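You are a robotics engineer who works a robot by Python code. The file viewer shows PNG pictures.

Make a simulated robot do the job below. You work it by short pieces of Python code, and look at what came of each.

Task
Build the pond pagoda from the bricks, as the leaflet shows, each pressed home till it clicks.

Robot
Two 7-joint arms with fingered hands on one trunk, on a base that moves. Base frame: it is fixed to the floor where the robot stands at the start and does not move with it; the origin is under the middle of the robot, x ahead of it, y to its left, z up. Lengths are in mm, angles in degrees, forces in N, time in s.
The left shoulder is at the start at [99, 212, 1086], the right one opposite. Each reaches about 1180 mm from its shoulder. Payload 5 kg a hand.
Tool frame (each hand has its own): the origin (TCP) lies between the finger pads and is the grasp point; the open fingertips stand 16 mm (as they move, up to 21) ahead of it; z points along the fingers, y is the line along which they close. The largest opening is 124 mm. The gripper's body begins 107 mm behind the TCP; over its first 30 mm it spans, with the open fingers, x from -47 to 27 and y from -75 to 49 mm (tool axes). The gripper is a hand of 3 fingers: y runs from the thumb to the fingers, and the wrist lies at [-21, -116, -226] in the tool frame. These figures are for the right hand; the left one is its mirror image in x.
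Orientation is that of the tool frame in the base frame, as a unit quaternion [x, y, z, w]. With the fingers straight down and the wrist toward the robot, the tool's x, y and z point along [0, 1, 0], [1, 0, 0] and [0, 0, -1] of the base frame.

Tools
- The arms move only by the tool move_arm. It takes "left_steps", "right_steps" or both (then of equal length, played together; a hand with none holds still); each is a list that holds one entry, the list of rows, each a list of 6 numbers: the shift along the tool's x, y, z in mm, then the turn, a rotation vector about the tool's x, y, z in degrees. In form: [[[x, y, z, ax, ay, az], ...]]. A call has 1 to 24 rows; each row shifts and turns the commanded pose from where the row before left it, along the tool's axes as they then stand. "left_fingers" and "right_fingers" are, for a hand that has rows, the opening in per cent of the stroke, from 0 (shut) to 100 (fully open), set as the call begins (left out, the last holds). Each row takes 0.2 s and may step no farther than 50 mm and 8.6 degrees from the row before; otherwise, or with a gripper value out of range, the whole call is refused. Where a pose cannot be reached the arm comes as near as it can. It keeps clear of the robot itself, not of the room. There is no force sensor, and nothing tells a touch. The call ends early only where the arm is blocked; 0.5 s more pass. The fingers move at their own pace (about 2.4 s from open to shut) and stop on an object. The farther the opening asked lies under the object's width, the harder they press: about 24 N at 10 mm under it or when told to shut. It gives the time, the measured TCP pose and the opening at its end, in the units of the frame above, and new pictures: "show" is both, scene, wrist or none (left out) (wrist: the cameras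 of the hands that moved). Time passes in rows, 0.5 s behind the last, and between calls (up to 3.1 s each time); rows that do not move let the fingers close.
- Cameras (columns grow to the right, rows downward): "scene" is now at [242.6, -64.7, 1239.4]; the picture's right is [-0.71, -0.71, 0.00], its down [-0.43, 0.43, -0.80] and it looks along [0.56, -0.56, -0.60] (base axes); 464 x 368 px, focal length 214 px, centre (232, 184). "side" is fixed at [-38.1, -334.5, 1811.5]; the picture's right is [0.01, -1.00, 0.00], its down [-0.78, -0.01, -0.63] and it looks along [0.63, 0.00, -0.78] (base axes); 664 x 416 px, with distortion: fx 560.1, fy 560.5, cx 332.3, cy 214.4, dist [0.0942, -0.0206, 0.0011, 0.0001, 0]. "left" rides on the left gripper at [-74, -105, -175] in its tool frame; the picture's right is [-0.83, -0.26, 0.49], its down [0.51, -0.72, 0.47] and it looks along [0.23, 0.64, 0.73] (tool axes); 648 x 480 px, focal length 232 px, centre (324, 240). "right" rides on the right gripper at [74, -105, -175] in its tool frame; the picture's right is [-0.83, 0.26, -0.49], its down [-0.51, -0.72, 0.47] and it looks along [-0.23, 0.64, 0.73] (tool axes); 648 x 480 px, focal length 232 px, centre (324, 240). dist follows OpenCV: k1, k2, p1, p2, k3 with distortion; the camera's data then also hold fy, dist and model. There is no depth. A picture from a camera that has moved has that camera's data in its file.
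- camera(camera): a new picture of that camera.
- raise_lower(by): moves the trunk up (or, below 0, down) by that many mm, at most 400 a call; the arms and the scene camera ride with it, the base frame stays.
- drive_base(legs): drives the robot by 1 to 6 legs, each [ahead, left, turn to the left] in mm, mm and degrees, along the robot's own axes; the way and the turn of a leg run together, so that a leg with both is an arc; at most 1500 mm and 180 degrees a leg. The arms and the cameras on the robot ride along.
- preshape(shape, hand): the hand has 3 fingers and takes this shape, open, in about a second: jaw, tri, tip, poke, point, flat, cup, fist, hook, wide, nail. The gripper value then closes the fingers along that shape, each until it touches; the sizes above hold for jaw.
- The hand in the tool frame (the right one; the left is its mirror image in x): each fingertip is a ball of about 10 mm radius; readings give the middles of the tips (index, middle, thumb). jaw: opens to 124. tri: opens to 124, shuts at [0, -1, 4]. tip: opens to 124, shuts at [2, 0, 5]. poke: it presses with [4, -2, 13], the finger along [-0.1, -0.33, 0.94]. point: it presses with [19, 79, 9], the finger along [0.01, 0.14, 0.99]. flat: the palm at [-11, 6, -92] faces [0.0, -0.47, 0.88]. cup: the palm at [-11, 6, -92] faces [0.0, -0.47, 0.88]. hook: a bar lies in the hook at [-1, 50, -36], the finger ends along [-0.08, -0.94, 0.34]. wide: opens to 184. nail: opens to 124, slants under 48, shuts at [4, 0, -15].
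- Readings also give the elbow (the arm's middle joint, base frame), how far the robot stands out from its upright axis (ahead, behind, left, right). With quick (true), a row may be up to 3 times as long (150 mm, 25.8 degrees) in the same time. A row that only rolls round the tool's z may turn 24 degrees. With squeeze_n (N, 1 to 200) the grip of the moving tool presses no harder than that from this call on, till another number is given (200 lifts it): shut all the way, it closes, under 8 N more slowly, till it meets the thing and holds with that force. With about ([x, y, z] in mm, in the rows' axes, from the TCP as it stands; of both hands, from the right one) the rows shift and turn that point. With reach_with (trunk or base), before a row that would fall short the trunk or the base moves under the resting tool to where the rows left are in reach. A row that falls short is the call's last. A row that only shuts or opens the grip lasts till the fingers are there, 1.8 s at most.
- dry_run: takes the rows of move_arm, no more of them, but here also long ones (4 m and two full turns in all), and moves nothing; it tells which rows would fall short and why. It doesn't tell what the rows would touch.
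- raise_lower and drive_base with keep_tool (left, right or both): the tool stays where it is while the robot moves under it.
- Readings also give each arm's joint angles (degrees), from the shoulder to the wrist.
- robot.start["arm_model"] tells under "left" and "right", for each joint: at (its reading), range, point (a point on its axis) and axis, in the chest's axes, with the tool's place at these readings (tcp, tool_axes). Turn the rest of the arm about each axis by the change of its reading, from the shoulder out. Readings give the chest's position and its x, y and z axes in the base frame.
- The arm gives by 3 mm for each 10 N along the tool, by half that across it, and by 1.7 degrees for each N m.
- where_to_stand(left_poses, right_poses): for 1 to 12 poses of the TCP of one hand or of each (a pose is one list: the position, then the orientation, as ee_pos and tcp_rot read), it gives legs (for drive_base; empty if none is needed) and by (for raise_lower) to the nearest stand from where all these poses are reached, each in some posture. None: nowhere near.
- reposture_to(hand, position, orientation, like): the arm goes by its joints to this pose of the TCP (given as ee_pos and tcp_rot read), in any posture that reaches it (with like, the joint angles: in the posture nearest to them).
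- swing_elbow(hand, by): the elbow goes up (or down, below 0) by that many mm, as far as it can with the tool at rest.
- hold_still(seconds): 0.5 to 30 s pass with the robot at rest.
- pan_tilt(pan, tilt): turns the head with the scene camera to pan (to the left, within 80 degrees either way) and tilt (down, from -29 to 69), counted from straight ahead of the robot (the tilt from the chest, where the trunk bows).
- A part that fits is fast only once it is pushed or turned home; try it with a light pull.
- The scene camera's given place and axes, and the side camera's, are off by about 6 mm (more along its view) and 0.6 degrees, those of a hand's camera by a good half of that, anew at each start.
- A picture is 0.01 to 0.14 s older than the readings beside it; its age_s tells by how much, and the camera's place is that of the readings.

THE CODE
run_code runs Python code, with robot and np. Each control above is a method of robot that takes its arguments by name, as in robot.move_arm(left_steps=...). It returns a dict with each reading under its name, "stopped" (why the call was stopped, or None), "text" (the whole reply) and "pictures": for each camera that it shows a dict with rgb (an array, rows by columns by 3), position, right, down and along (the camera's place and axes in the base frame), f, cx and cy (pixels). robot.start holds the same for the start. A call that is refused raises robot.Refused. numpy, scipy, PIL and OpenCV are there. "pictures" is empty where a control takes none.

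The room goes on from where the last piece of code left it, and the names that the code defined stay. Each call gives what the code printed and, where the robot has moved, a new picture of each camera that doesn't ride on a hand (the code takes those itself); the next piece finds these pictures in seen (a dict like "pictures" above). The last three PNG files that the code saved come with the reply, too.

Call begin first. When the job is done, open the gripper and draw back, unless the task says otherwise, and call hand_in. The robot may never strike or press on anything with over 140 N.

Request:
begin()

```text
The code runs in /workdir/runs/start0.
t: 0.0
left_ee_pos: [647.1, -113.7, 982.9]
left_tcp_rot: [0.707, 0.707, 0.0, -0.001]
left_width: 123.9
left_shape: jaw
left_fingertips: [[-9.2, 70.7, 4.0], [16.3, 72.1, 4.8], [0.2, -71.6, 1.9]]
left_joint angles: [116.7, 15.6, -64.5, 117.0, 51.2, -115.2, 82.0]
left_elbow: [563.4, 309.5, 1022.8]
right_ee_pos: [539.5, -662.0, 1019.3]
right_tcp_rot: [0.708, 0.707, 0.001, 0.0]
right_width: 123.6
right_shape: jaw
right_fingertips: [[9.0, 71.6, 4.1], [-15.3, 72.0, 5.8], [0.8, -72.0, 1.7]]
right_joint angles: [72.6, 121.2, -40.1, 109.0, 115.4, -45.8, -2.9]
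right_elbow: [-12.2, -634.9, 1286.6]
trunk travel left (down, up): [-275.0, 288.0]
robot x, y, heading: [0.4, -2.1, 0.1]
stands out: [743.0, 297.0, 392.0, 754.0]
chest position: [83.1, -0.3, 1098.5]
chest axes: [[0.8074, 0.0, -0.59], [0.0, 1.0, 0.0], [0.59, 0.0, 0.8074]]
head pan, tilt: [-44.9, 37.1]
at 0 s; pictures: scene, side
```

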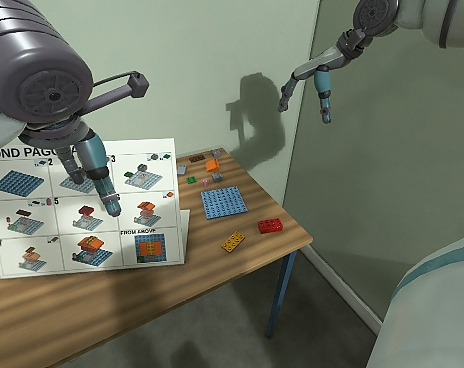

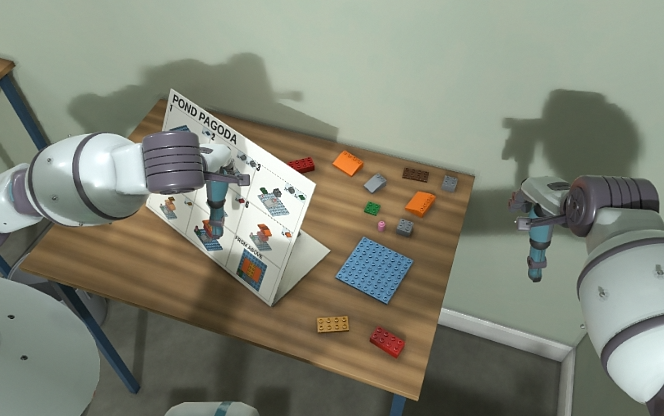

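```python
import json, PIL.Image as I
print({k:(v if k!='pictures' else list(v.keys())) for k,v in robot.start.items() if k!='text'})
def save(p,name,scale=1,crop=None):
    im=I.fromarray(np.asarray(p['rgb']).astype('uint8'))
    if crop: im=im.crop(crop)
    if scale!=1: im=im.resize((int(im.width*scale),int(im.height*scale)),I.LANCZOS)
    im.save(name)
r=robot.camera(camera='left'); print(r.keys()); print(r['text'])
pl=r['pictures']['left']; print({k:v for k,v in pl.items() if k!='rgb'})
save(pl,'l.png',1.5)
pr=robot.camera(camera='right')['pictures']['right']; save(pr,'r.png',1.5)
ps=robot.camera(camera='side')['pictures']['side']; save(ps,'s.png',3,(130,70,500,410))
print({k:v for k,v in ps.items() if k!='rgb'})
```

```text
{'stopped': None, 't': 0.0, 'left_ee_pos': [647.1, -113.7, 982.9], 'left_tcp_rot': [0.707, 0.707, 0.0, -0.001], 'left_width': 123.9, 'left_shape': 'jaw', 'left_fingertips': [[-9.2, 70.7, 4.0], [16.3, 72.1, 4.8], [0.2, -71.6, 1.9]], 'left_joint angles': [116.7, 15.6, -64.5, 117.0, 51.2, -115.2, 82.0], 'left_elbow': [563.4, 309.5, 1022.8], 'right_ee_pos': [539.5, -662.0, 1019.3], 'right_tcp_rot': [0.708, 0.707, 0.001, 0.0], 'right_width': 123.6, 'right_shape': 'jaw', 'right_fingertips': [[9.0, 71.6, 4.1], [-15.3, 72.0, 5.8], [0.8, -72.0, 1.7]], 'right_joint angles': [72.6, 121.2, -40.1, 109.0, 115.4, -45.8, -2.9], 'right_elbow': [-12.2, -634.9, 1286.6], 'trunk travel left (down, up)': [-275.0, 288.0], 'robot x, y, heading': [0.4, -2.1, 0.1], 'stands out': [743.0, 297.0, 392.0, 754.0], 'chest position': [83.1, -0.3, 1098.5], 'chest axes': [[0.8074, 0.0, -0.59], [0.0, 1.0, 0.0], [0.59, 0.0, 0.8074]], 'head pan, tilt': [-44.9, 37.1], 'pictures': ['scene', 'right', 'left', 'side'], 'arm_model': {'left': {'at': [116.67, 15.57, -64.48, 116.97, 51.19, -115.17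, 82.02], 'range': [[-66.0, 170.0], [-23.0, 147.0], [-147.0, 147.0], [2.0, 144.0], [-164.0, 164.0], [-115.0, 115.0], [-172.0, 172.0]], 'point': [[20.0, 127.9, 0.0], [20.0, 211.7, 0.0], [143.5, 250.2, 62.0], [432.6, 308.9, 224.5], [408.3, 176.7, 280.9], [297.3, -92.6, 354.1], [349.9, -92.5, 338.2]], 'axis': [[0.0, -1.0, 0.0], [-0.4488, 0.0, 0.8936], [-0.8608, -0.2684, -0.4323], [0.5084, -0.415, -0.7546], [0.3698, 0.8965, -0.2439], [-0.2874, -0.1392, -0.9476], [-0.9569, -0.0007, 0.2904]], 'slides': [False, False, False, False, False, False, False], 'tcp': [523.8, -113.7, 240.2], 'tool_axes': [[-0.0007, 1.0, -0.0002], [0.8078, 0.0007, 0.5895], [0.5895, 0.0003, -0.8078]]}, 'right': {'at': [72.61, 121.23, -40.12, 108.97, 115.39, -45.78, -2.94], 'range': [[-66.0, 170.0], [-23.0, 147.0], [-147.0, 147.0], [2.0, 144.0], [-164.0, 164.0], [-115.0, 115.0], [-172.0, 172.0]], 'point': [[20.0, -128.0, 0.0], [20.0, -211.7, 0.0], [-51.0, -334.5, 22.2], [-189.6, -632.8, 94.4], [-74.1, -671.1, 174.7], [188.5, -682.5, 320.0], [241.1, -682.6, 304.2]], 'axis': [[0.0, -1.0, 0.0], [-0.2988, 0.0, -0.9543], [-0.4947, -0.8551, 0.1549], [-0.4315, 0.3964, 0.8103], [0.8742, -0.0379, 0.4841], [-0.0161, -0.9987, -0.049], [0.9575, -0.0013, -0.2885]], 'slides': [False, False, False, False, False, False, False], 'tcp': [415.2, -661.5, 206.6], 'tool_axes': [[0.0013, 1.0, -0.0001], [0.8066, -0.001, 0.5911], [0.5911, -0.0008, -0.8066]]}}}
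dict_keys(['stopped', 'text', 'taken', 'pictures'])
taken
{'position': array([ 542.5, -186.6, 1156.8]), 'right': array([-0.2616, -0.8301, -0.4926]), 'down': array([-0.7222,  0.5069, -0.4707]), 'along': array([ 0.6404,  0.2326, -0.732 ]), 'f': 232.2, 'cx': 324.0, 'cy': 240.0, 'age_s': 0.034}
{'position': array([ -38.1, -334.5, 1811.5]), 'right': array([ 0.0067, -1.    ,  0.    ]), 'down': array([-0.7768, -0.0052, -0.6298]), 'along': array([ 0.6297,  0.0042, -0.7768]), 'f': 560.1, 'cx': 332.3, 'cy': 214.4, 'fy': 560.5, 'dist': array([ 0.0942, -0.0206,  0.0011,  0.0001,  0.    ]), 'model': 'radial', 'age_s': 0.067}
at 0 s; pictures: l.png, r.png, s.png
```

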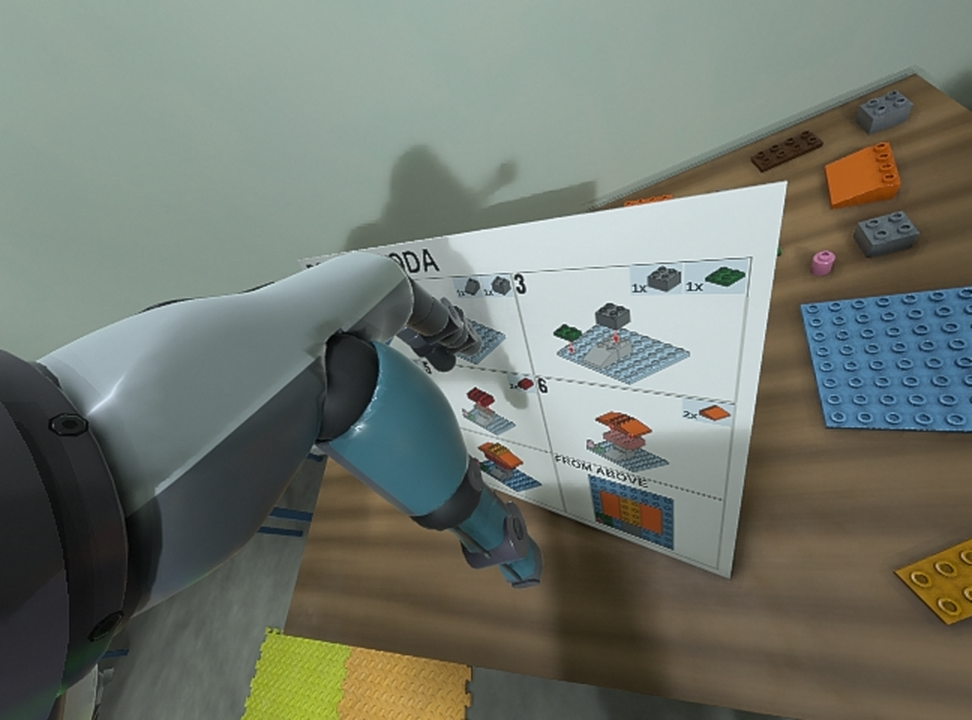

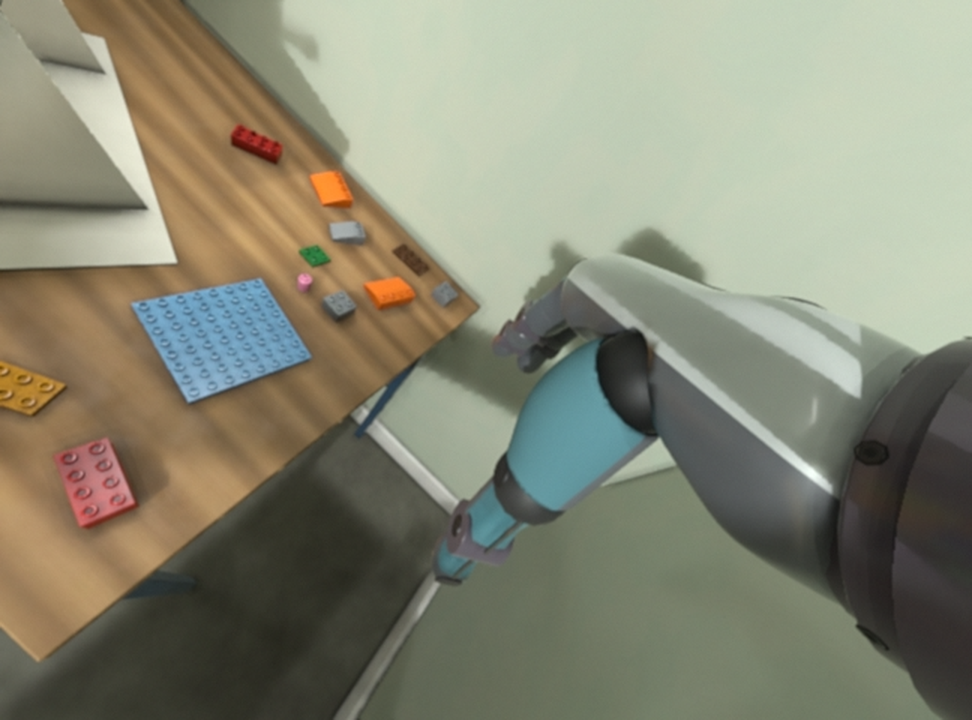

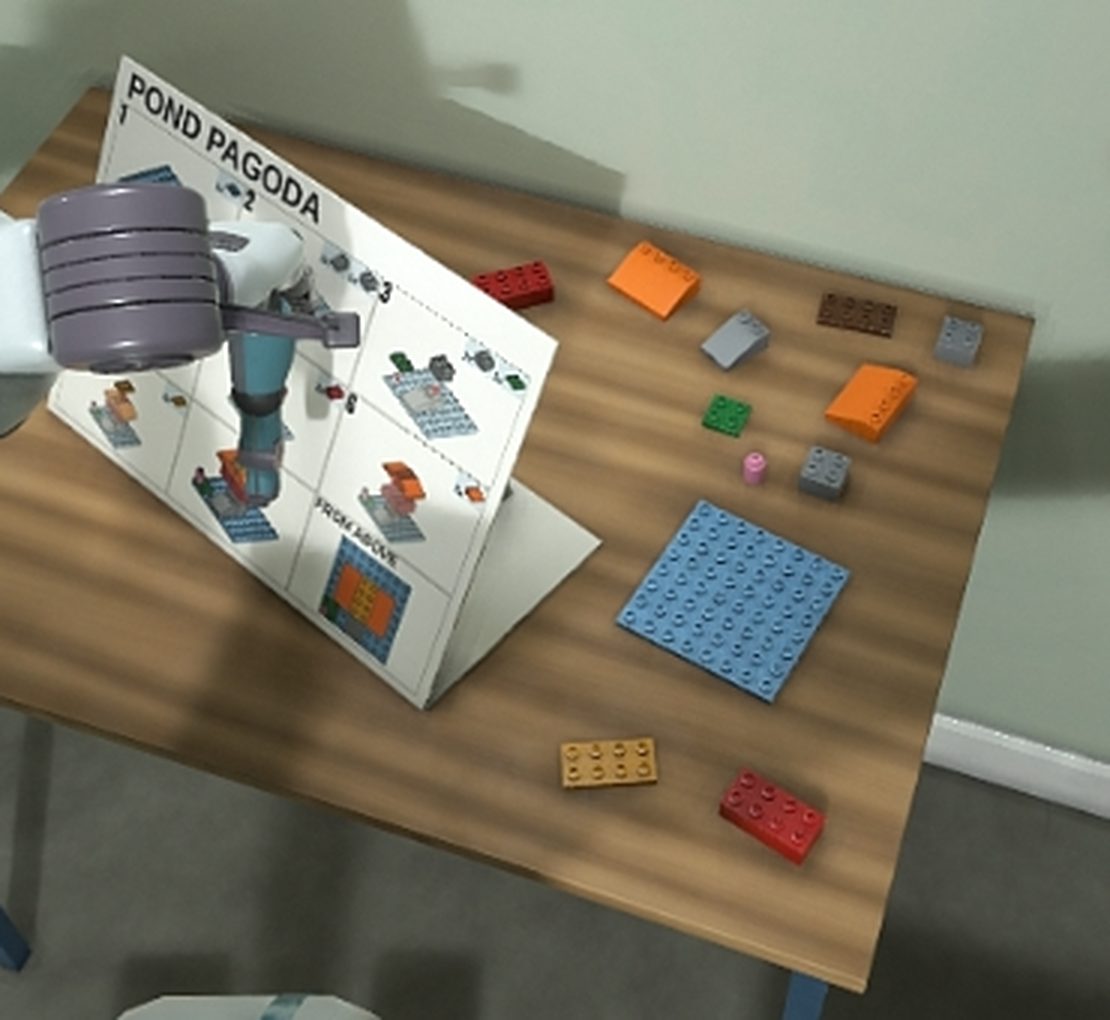

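```python
import cv2
from scipy.spatial.transform import Rotation as Rot
np.set_printoptions(precision=2,suppress=True,linewidth=160)
def ray(p,u,v):
    if 'dist' in p and p.get('dist') is not None:
        K=np.array([[p['f'],0,p['cx']],[0,p.get('fy',p['f']),p['cy']],[0,0,1]])
        x,y=cv2.undistortPoints(np.array([[[u,v]]],float),K,np.array(p['dist'],float))[0,0]
    else:
        x=(u-p['cx'])/p['f']; y=(v-p['cy'])/p['f']
    d=np.array(p['along'])+x*np.array(p['right'])+y*np.array(p['down'])
    return np.array(p['position'],float), d/np.linalg.norm(d)
def onz(p,u,v,z):
    o,d=ray(p,u,v); return o+d*(z-o[2])/d[2]
def proj(p,P):
    P=np.atleast_2d(np.array(P,float))-np.array(p['position'])
    X=P@np.array(p['right']);Y=P@np.array(p['down']);Z=P@np.array(p['along'])
    x=X/Z;y=Y/Z
    if 'dist' in p and p.get('dist') is not None:
        k1,k2,p1,p2,k3=p['dist']; r2=x*x+y*y; s=1+k1*r2+k2*r2**2+k3*r2**3
        x,y=x*s+2*p1*x*y+p2*(r2+2*x*x), y*s+p1*(r2+2*y*y)+2*p2*x*y
    return np.stack([p['cx']+p['f']*x,p['cy']+p.get('fy',p['f'])*y],1)
def tri(obs):
    A=np.zeros((3,3));b=np.zeros(3);rs=[]
    for p,u,v in obs:
        o,d=ray(p,u,v);M=np.eye(3)-np.outer(d,d);A+=M;b+=M@o;rs.append((o,M))
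    X=np.linalg.solve(A,b)
    return X,[round(float(np.linalg.norm(M@(X-o))),1) for o,M in rs]
S=lambda u,v:(ps,130+u/3,70+v/3)
L=lambda u,v:(pl,u/1.5,v/1.5)
Rr=lambda u,v:(pr,u/1.5,v/1.5)
print('plate far-left',tri([S(702,501),L(801,305),Rr(263,279)]))
print('plate near-left',tri([S(617,623),L(826,427),Rr(132,302)]))
print('plate near-right',tri([S(772,700),Rr(190,402)]))
print('plate far-right',tri([S(851,573),Rr(311,356)]))
print('table far right',tri([S(1034,319),L(915,73),Rr(480,307)]))
print('table near right',tri([S(866,985),Rr(38,660)]))
print('leaflet TR',tri([S(557,344),L(787,182)]))
print('leaflet BR',tri([S(425,709),L(731,577)]))
print('leaflet TL',tri([S(123,56),L(298,260)]))
print('pink',tri([S(754,466),L(823,263),Rr(304,282)]))
```

```text
plate far-left (array([ 728.09, -399.58,  771.75]), [8.4, 5.2, 3.4])
plate near-left (array([ 618.49, -333.29,  773.09]), [7.6, 5.9, 2.5])
plate near-right (array([ 550.21, -446.87,  788.48]), [4.3, 4.3])
plate far-right (array([ 651.02, -508.34,  795.93]), [4.0, 4.0])
table far right (array([ 920.17, -681.9 ,  768.38]), [10.1, 3.4, 7.2])
table near right (array([ 361.15, -493.27,  776.92]), [1.0, 1.0])
leaflet TR (array([ 664.39, -298.22, 1023.63]), [6.2, 6.2])
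leaflet BR (array([ 545.43, -200.6 ,  786.96]), [4.6, 4.6])
leaflet TL (array([ 947.34,   27.39, 1023.59]), [4.7, 4.7])
pink (array([ 753.64, -439.99,  779.82]), [10.3, 5.3, 5.2])
at 0 s; pictures: none, as the robot has not moved
```

```python
ST=dict(robot.start)
def upd(r):
    for k,v in r.items():
        if k not in('pictures','text'): ST[k]=v
    return r
def pose(h): return np.array(ST[h+'_ee_pos'],float), Rot.from_quat(ST[h+'_tcp_rot']).as_matrix()
R0=np.array([[0,1,0],[1,0,0],[0,0,-1.]])
def Rz(a): return Rot.from_euler('z',a,degrees=True).as_matrix()
def Rv(v): return Rot.from_rotvec(np.array(v,float),degrees=True).as_matrix()
def Rd(yaw): return Rz(yaw)@R0
def mkrows(p,R,p2,R2,step=40,astep=7.5,n=None):
    p2=np.array(p2,float)
    rv=Rot.from_matrix(R.T@R2).as_rotvec(degrees=True)
    if n is None: n=int(max(1,np.ceil(np.linalg.norm(p2-p)/step),np.ceil(np.linalg.norm(rv)/astep)))
    rows=[];Rc=R.copy()
    for i in range(n):
        rows.append([float(x) for x in list(Rc.T@((p2-p)/n))+list(rv/n)])
        Rc=Rc@Rv(rv/n)
    return rows
def dry(h,wps):
    p,R=pose(h);rows=[]
    for p2,R2 in wps:
        rows+=mkrows(p,R,p2,R2,n=3);p,R=np.array(p2,float),R2
    r=robot.dry_run(**{h+'_steps':[rows]}); return r['text']
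def perr(h,p2,R2):
    p,R=pose(h); return p-np.array(p2), Rot.from_matrix(R@R2.T).as_rotvec(degrees=True)
def go(h,p2,R2=None,step=40,astep=7.5,fing=None,quiet=False,**kw):
    p,R=pose(h)
    if R2 is None: R2=R
    rows=mkrows(p,R,p2,R2,step,astep)
    for i in range(0,len(rows),24):
        a={h+'_steps':[rows[i:i+24]]}
        if fing is not None: a[h+'_fingers']=fing
        r=upd(robot.move_arm(**a,**kw))
        if r['stopped']: print('STOPPED',r['stopped']);break
    e=perr(h,p2,R2)
    if not quiet: print(h,'at',ST[h+'_ee_pos'],'err',e[0],e[1],'w',ST[h+'_width'],'q',ST[h+'_joint angles'])
    return r
def cam(c): return robot.camera(camera=c)['pictures'][c]
print(dry('left',[((620,-40,1000),Rd(-5)),((690,100,880),Rd(-20))]))
```

```text
every row is in reach
left fingertips at the last pose, as now bent (base frame): [[754.0, 67.0, 876.0], [764.0, 90.0, 875.0], [623.0, 124.0, 878.0]]
at 0 s; pictures: scene, side
```

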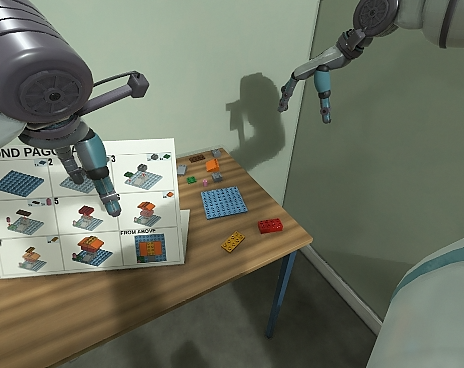

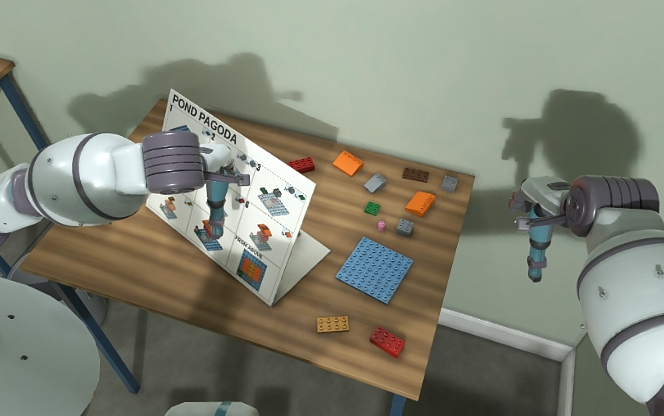

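```python
ims=[]
for pan,tilt in [(50,45),(0,65),(-60,60)]:
    r=upd(robot.pan_tilt(pan=pan,tilt=tilt)); ims.append(r['pictures']['scene']['rgb'])
I.fromarray(np.hstack(ims).astype('uint8')).save('a.png')
r=upd(robot.pan_tilt(pan=-20,tilt=35))
```

```text
at 7 s; pictures: scene, side, a.png
```

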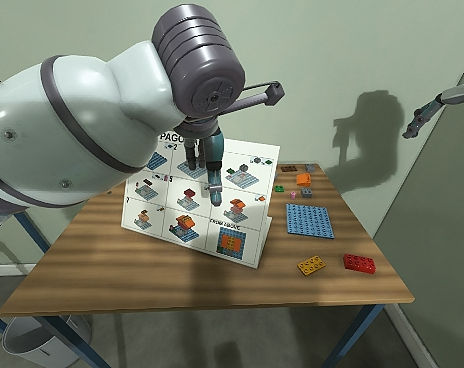

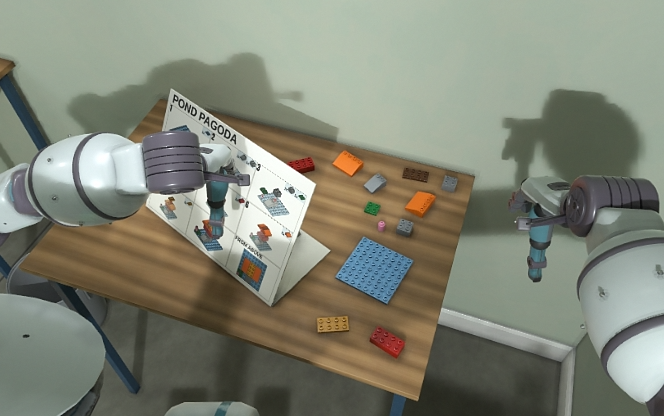

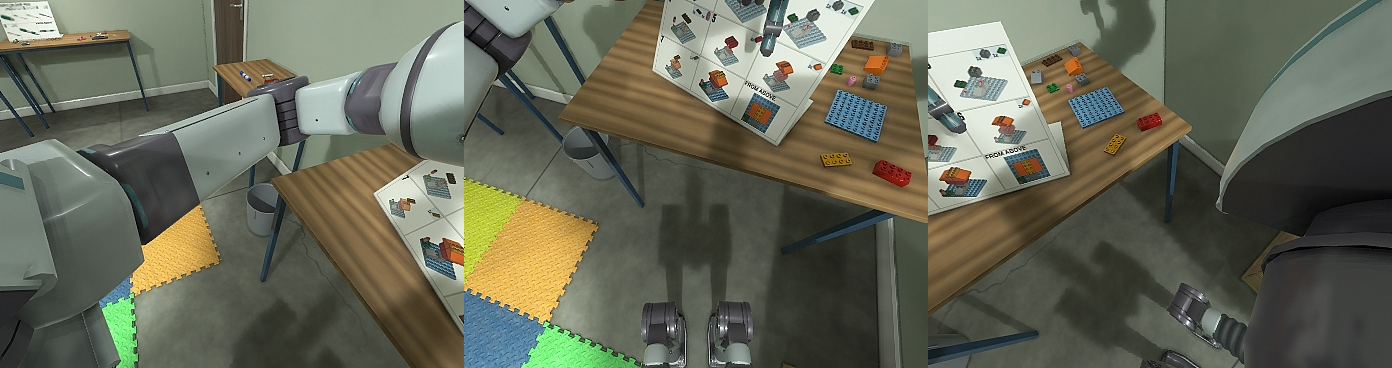

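```python
go('left',(620,-40,1000),Rd(-5),fing=10)
go('left',(690,100,880),Rd(-20))
p1=cam('left'); save(p1,'l.png',2)
print({k:v for k,v in p1.items() if k!='rgb'})
```

```text
left at [620.6, -40.6, 1000.0] err [ 0.6 -0.6  0. ] [ 0.06 -0.41  0.06] w 74.1 q [129.4, 30.0, -73.8, 126.0, 64.7, -101.7, 84.5]
left at [689.3, 100.6, 878.5] err [-0.7  0.6 -1.5] [-0.39  0.15 -0.04] w 11.4 q [116.3, 51.8, -76.0, 124.6, 59.4, -75.5, 53.8]
{'position': array([ 566.2,   68.7, 1054.1]), 'right': array([-0.53, -0.69, -0.49]), 'down': array([-0.51,  0.72, -0.47]), 'along': array([ 0.68, -0.01, -0.74]), 'f': 232.2, 'cx': 324.0, 'cy': 240.0, 'age_s': 0.019}
at 10 s; pictures: scene, side, l.png
```

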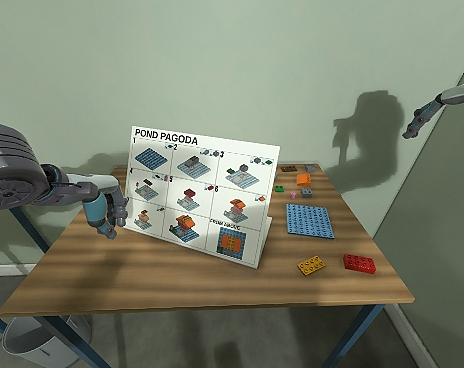

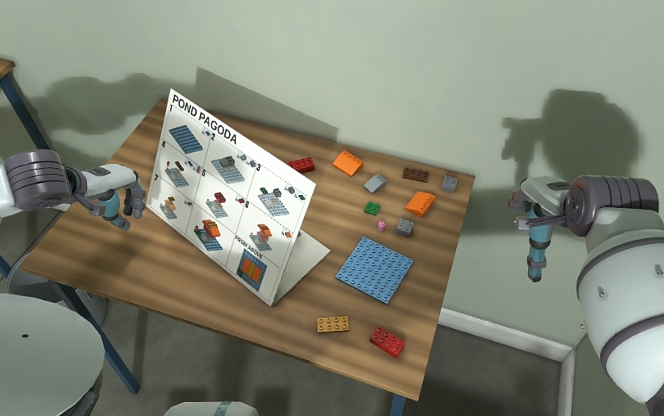

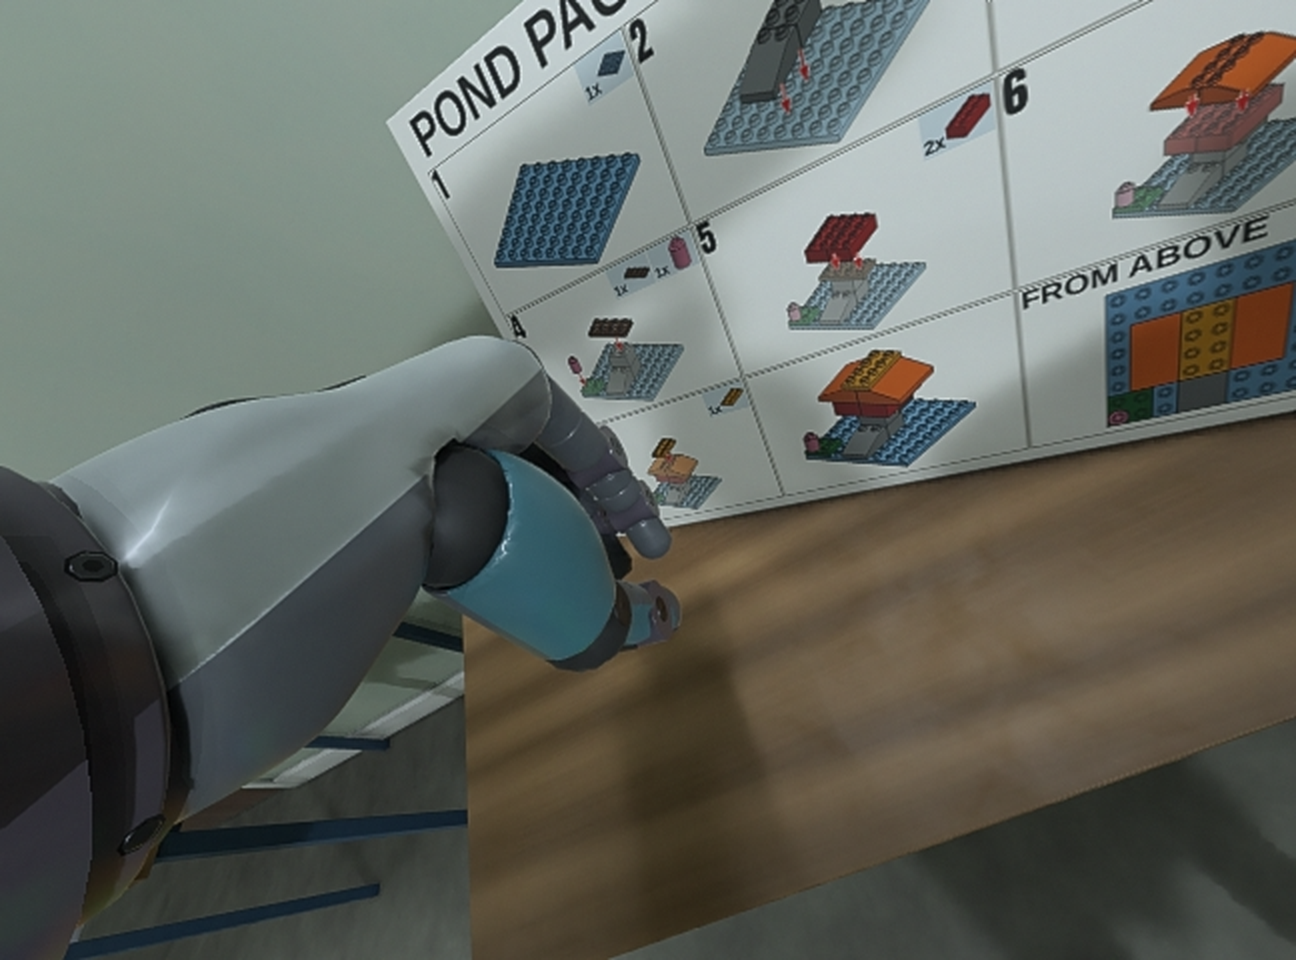

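```python
sc=seen['scene']; sd=seen['side']
TL,e=tri([(p1,387/2,121/2),L(298,260),(sc,132,126.5),S(123,56)]);print(TL,e)
TR,e=tri([(sc,280,146),L(787,182),S(557,344)]);print(TR,e)
BR,e=tri([(sc,257,268.5),L(731,577),S(425,709)]);print(BR,e)
BL,e=tri([(sc,121,226),(sd,146,205)]);print(BL,e)
ex=(TR-TL);W=np.linalg.norm(ex);ex/=W
ey=(BR-TR);ey-=ex*(ey@ex);H=np.linalg.norm(ey);ey/=H
en=np.cross(ey,ex);print(W,H,ex,ey,en)
def rect(p,O,a,b,x0,x1,y0,y1,s,interp=cv2.INTER_CUBIC):
    xs=np.arange(x0,x1,1/s);ys=np.arange(y0,y1,1/s)
    X,Y=np.meshgrid(xs,ys)
    P=np.array(O)+X[...,None]*np.array(a)+Y[...,None]*np.array(b)
    uv=proj(p,P.reshape(-1,3)).reshape(X.shape+(2,)).astype('float32')
    return cv2.remap(np.asarray(p['rgb']).astype('uint8'),uv[...,0],uv[...,1],interp)
I.fromarray(rect(p1,TL,ex,ey,-10,W+10,-10,H+10,3)).save('a.png')
```

```text
[ 941.6    26.55 1025.2 ] [5.6, 2.9, 8.8, 6.8]
[ 663.11 -297.81 1025.75] [1.1, 6.7, 5.8]
[ 546.04 -199.45  770.01] [7.5, 3.3, 9.8]
[897.57 152.56 691.59] [0.6, 0.6]
427.5136253712982 297.9549569391392 [-0.65 -0.76  0.  ] [-0.39  0.33 -0.86] [-0.65  0.56  0.51]
at 10 s; pictures: a.png
```

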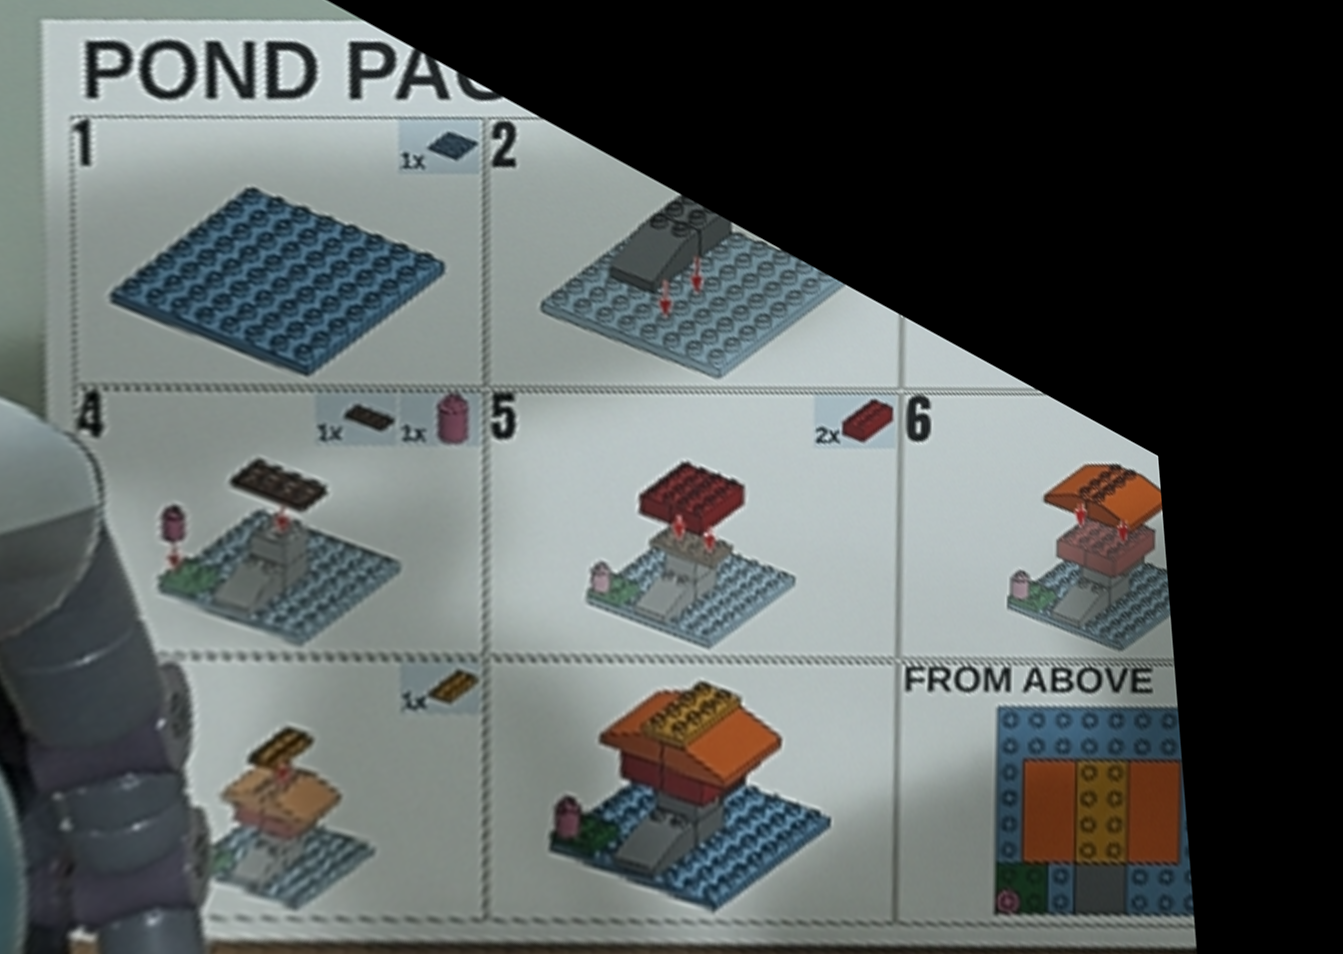

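```python
def campose(h,p,R):
    m=np.array([1,1,1]) if h=='right' else np.array([-1,1,1])
    return p+R@(np.array([74,-105,-175.])*m)
def viewpanel(x,y,u=500,v=120,tcpd=80,yaw=-20):
    R=Rd(yaw); pc,Rc=pose('left'); pp=cam('left')
    o,d=ray(pp,u,v); d=R@(Rc.T@d); off=R@(Rc.T@(o-pc))
    T=TL+ex*x+ey*y
    t=(tcpd+off@en)/(-d@en)
    tcp=T-d*t-off
    return tcp,R
leaf={}
for nm,(x,y) in {'2':(221,78),'3':(359,78)}.items():
    tcp,R=viewpanel(x,y); print(tcp,(tcp-TL)@en)
    print(dry('left',[(tcp,R)]).split('\n')[0])
    go('left',tcp,R); leaf[nm]=cam('left')
    I.fromarray(rect(leaf[nm],TL,ex,ey,x-80,x+80,y-55,y+55,8)).save(f'p{nm}.png')
```

```text
[794.37  78.47 937.75] 79.99999999999994
every row is in reach
left at [794.6, 77.7, 937.1] err [ 0.23 -0.77 -0.65] [0.22 0.29 0.05] w 13.6 q [122.4, 42.6, -75.2, 107.2, 65.3, -75.9, 44.8]
[703.2  -26.78 936.92] 79.99999999999989
every row is in reach
left at [702.0, -26.4, 936.7] err [-1.2   0.38 -0.22] [ 0.07 -0.09  0.21] w 13.6 q [123.5, 35.0, -76.6, 117.8, 60.8, -83.8, 61.5]
at 12 s; pictures: scene, side, p2.png, p3.png
```

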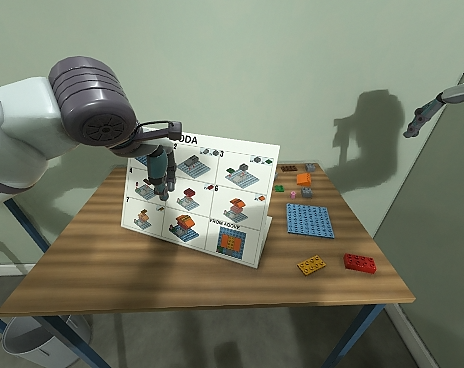

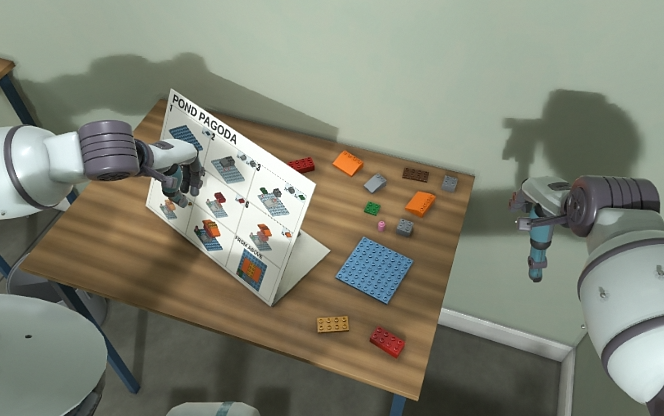

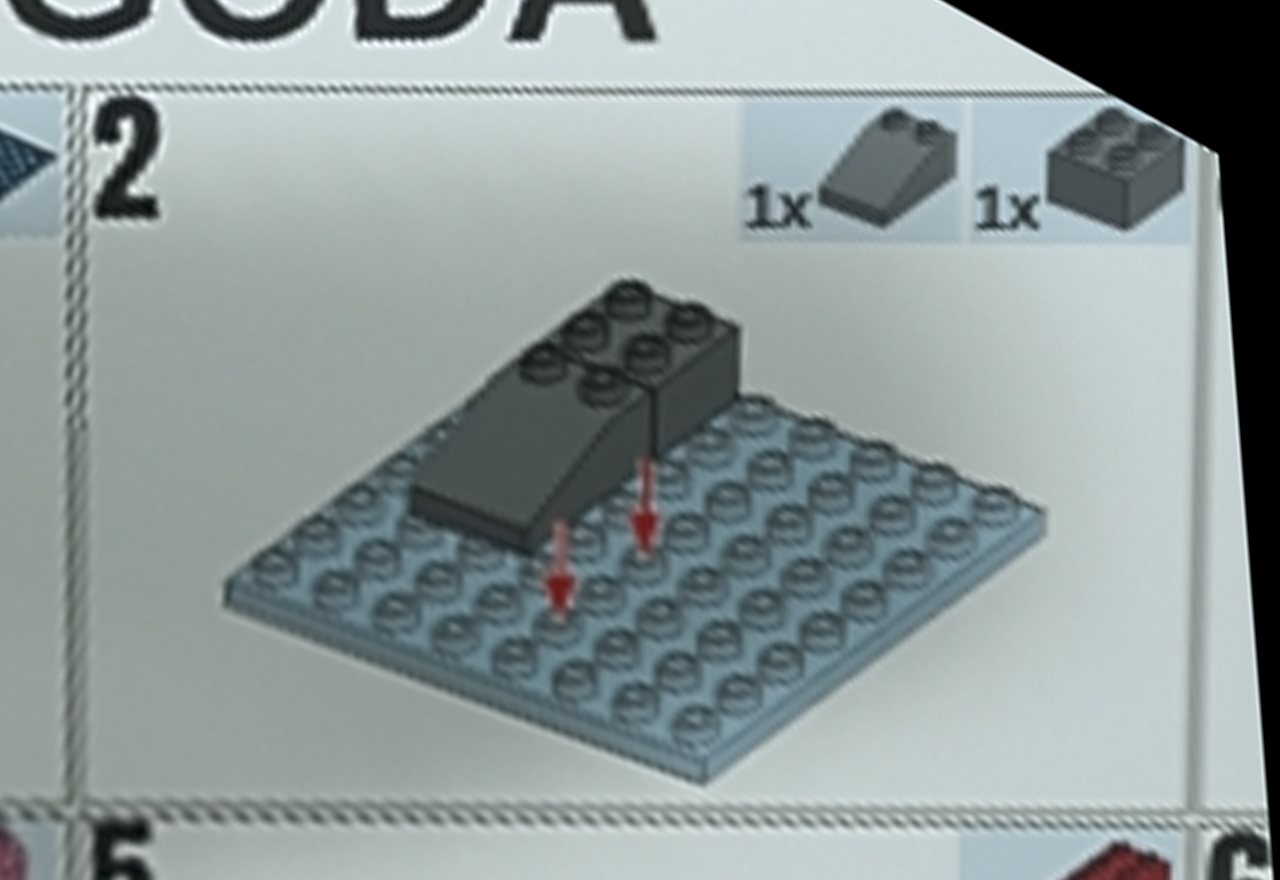

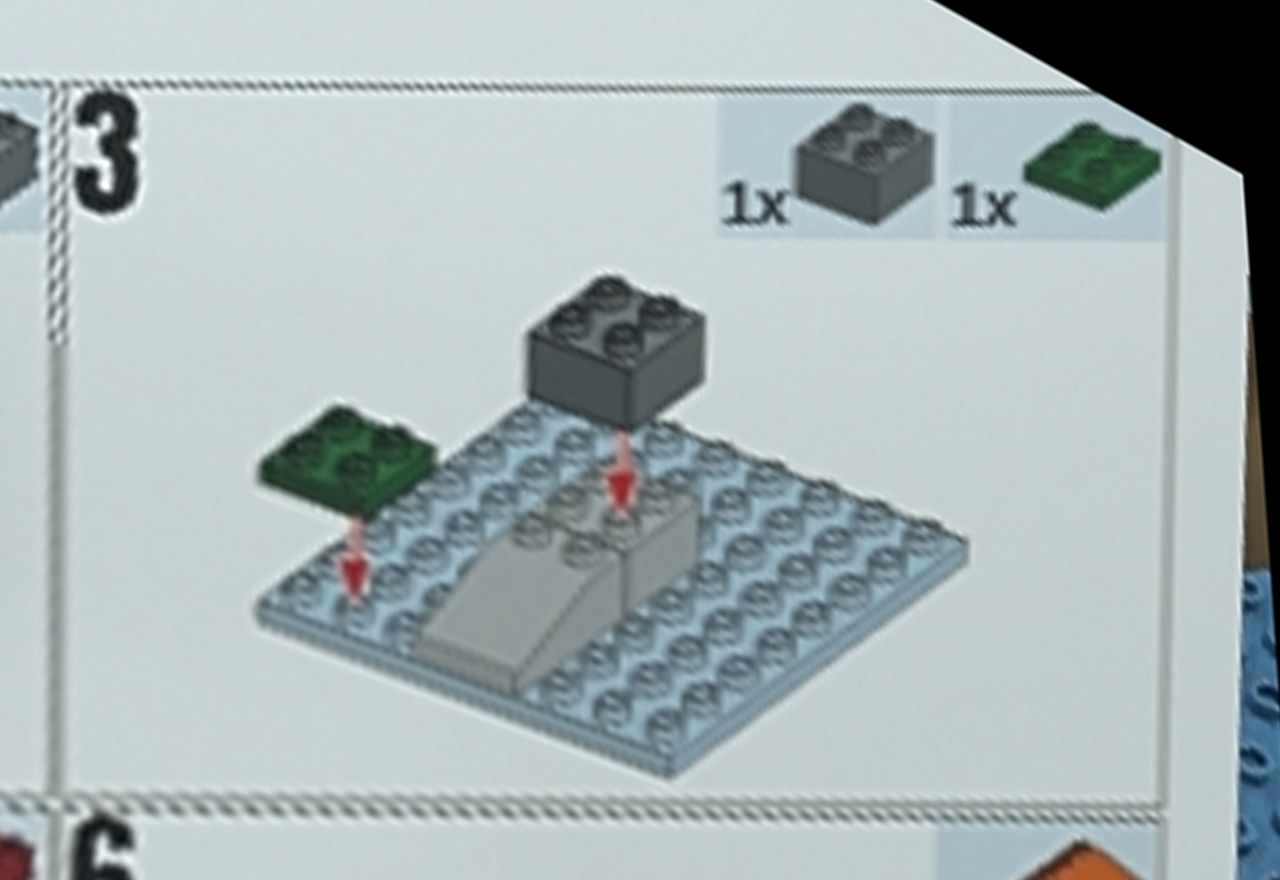

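```python
for nm,(x,y) in {'6':(359,168),'5':(221,168),'4':(83,168)}.items():
    tcp,R=viewpanel(x,y); print(tcp,(tcp-TL)@en)
    go('left',tcp,R); leaf[nm]=cam('left')
    I.fromarray(rect(leaf[nm],TL,ex,ey,x-75,x+75,y-50,y+50,8)).save(f'p{nm}.png')
```

```text
[669.14   3.76 860.42] 80.00000000000004
left at [669.0, 3.8, 859.0] err [-0.14  0.04 -1.42] [-0.09 -0.07 -0.36] w 13.6 q [116.7, 40.5, -79.5, 124.7, 53.5, -80.4, 63.5]
[758.62 108.16 860.04] 80.0000000000001
left at [758.6, 108.4, 860.8] err [-0.02  0.24  0.76] [ 0.09  0.07 -0.04] w 13.6 q [116.5, 48.7, -78.0, 114.2, 59.6, -71.0, 47.6]
[847.95 213.34 858.62] 80.00000000000004
left at [847.9, 214.6, 860.4] err [-0.05  1.26  1.78] [ 0.19  0.13 -0.04] w 13.6 q [116.5, 51.9, -77.2, 99.2, 67.6, -63.3, 29.7]
at 16 s; pictures: scene, side, p6.png, p5.png, p4.png
```

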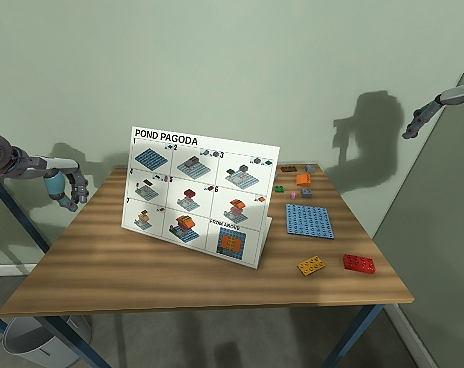

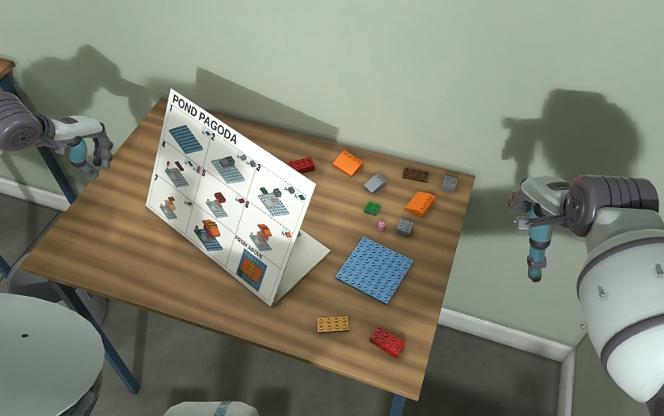

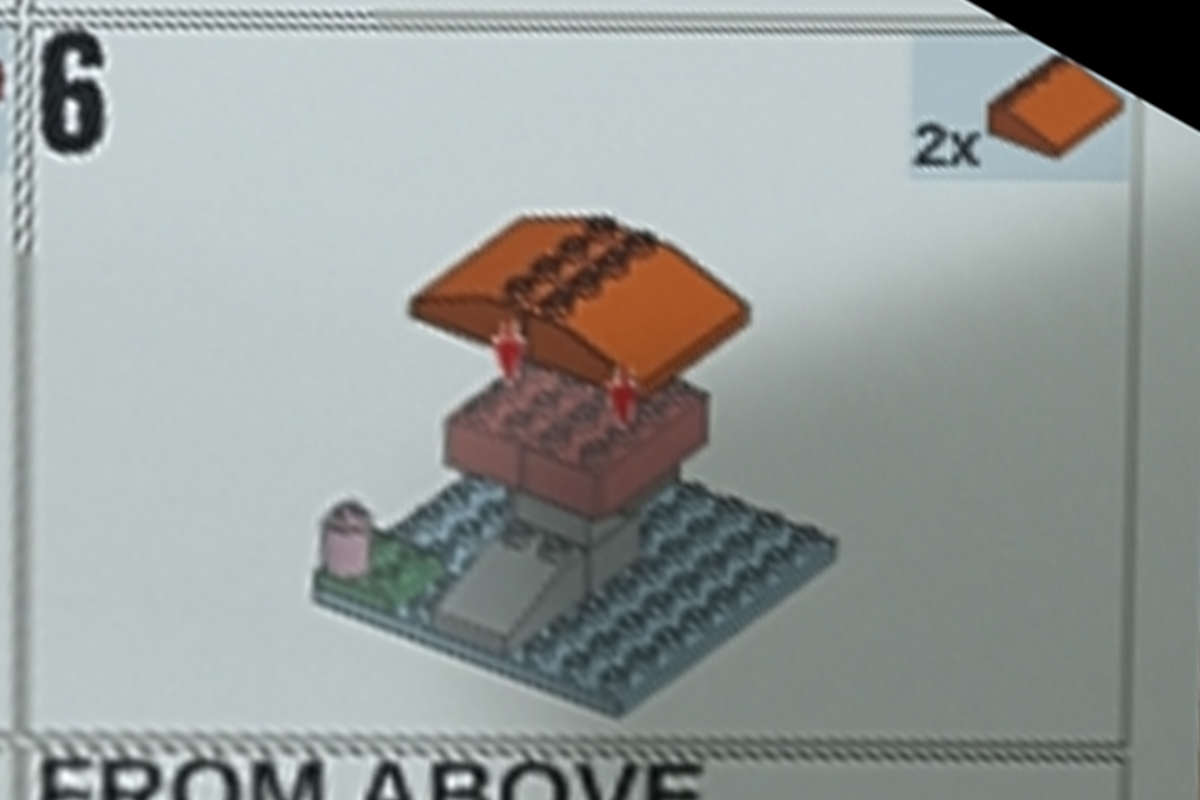

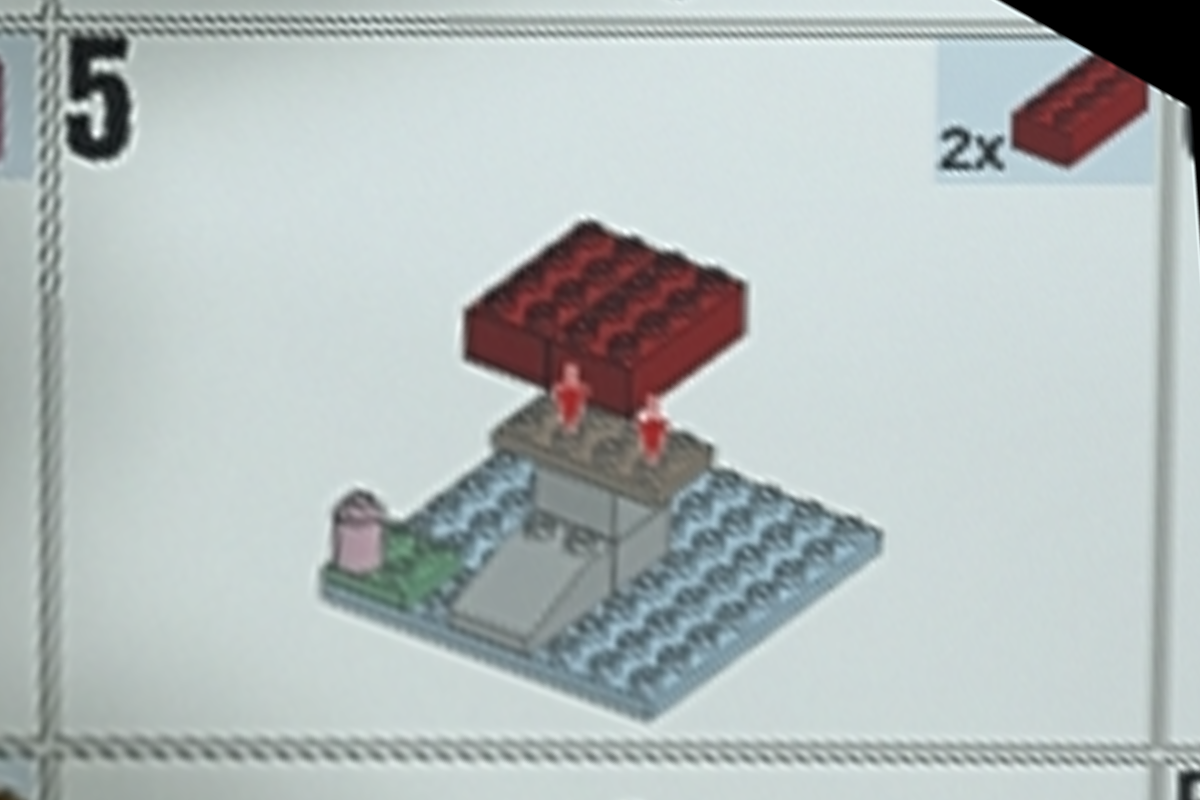

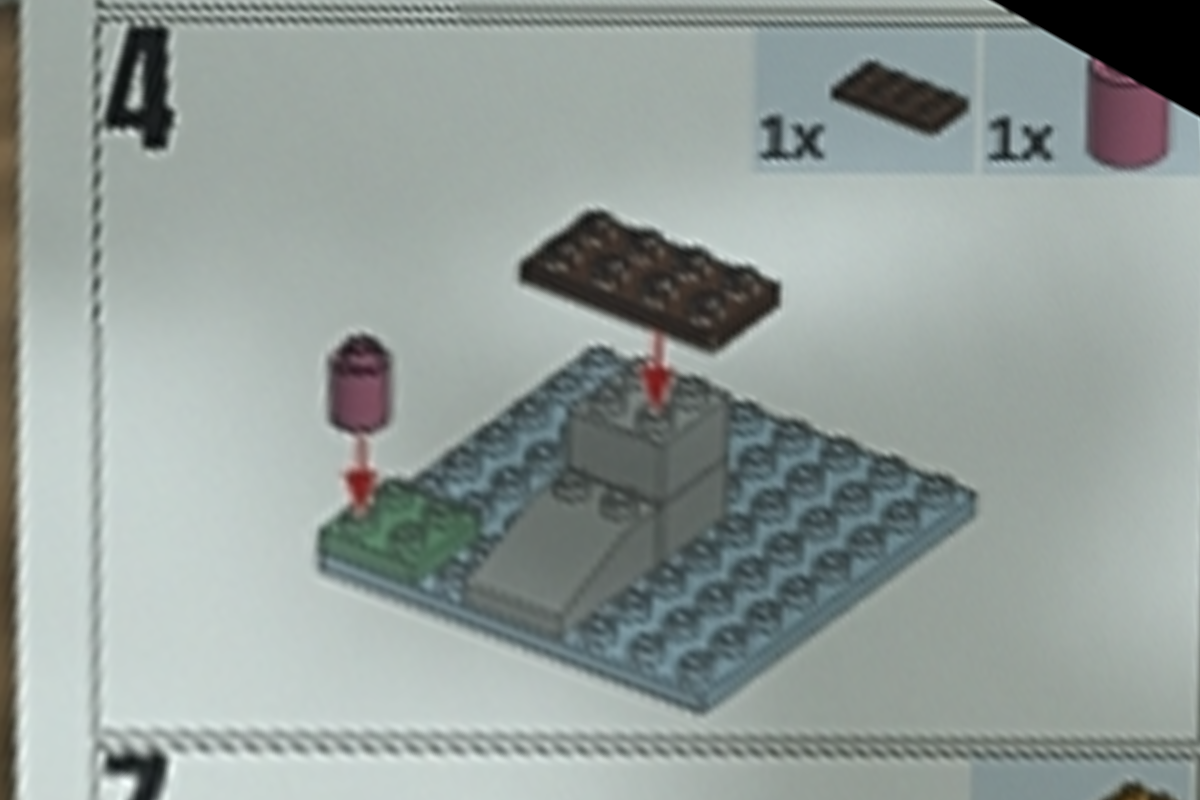

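```python
for nm,k,(x,y) in [('7','4',(83,250)),('8','5',(221,250)),('9','6',(359,250))]:
    I.fromarray(rect(leaf[k],TL,ex,ey,x-75,x+75,y-50,y+55,7)).save(f'p{nm}.png')
```

```text
at 16 s; pictures: p7.png, p8.png, p9.png
```

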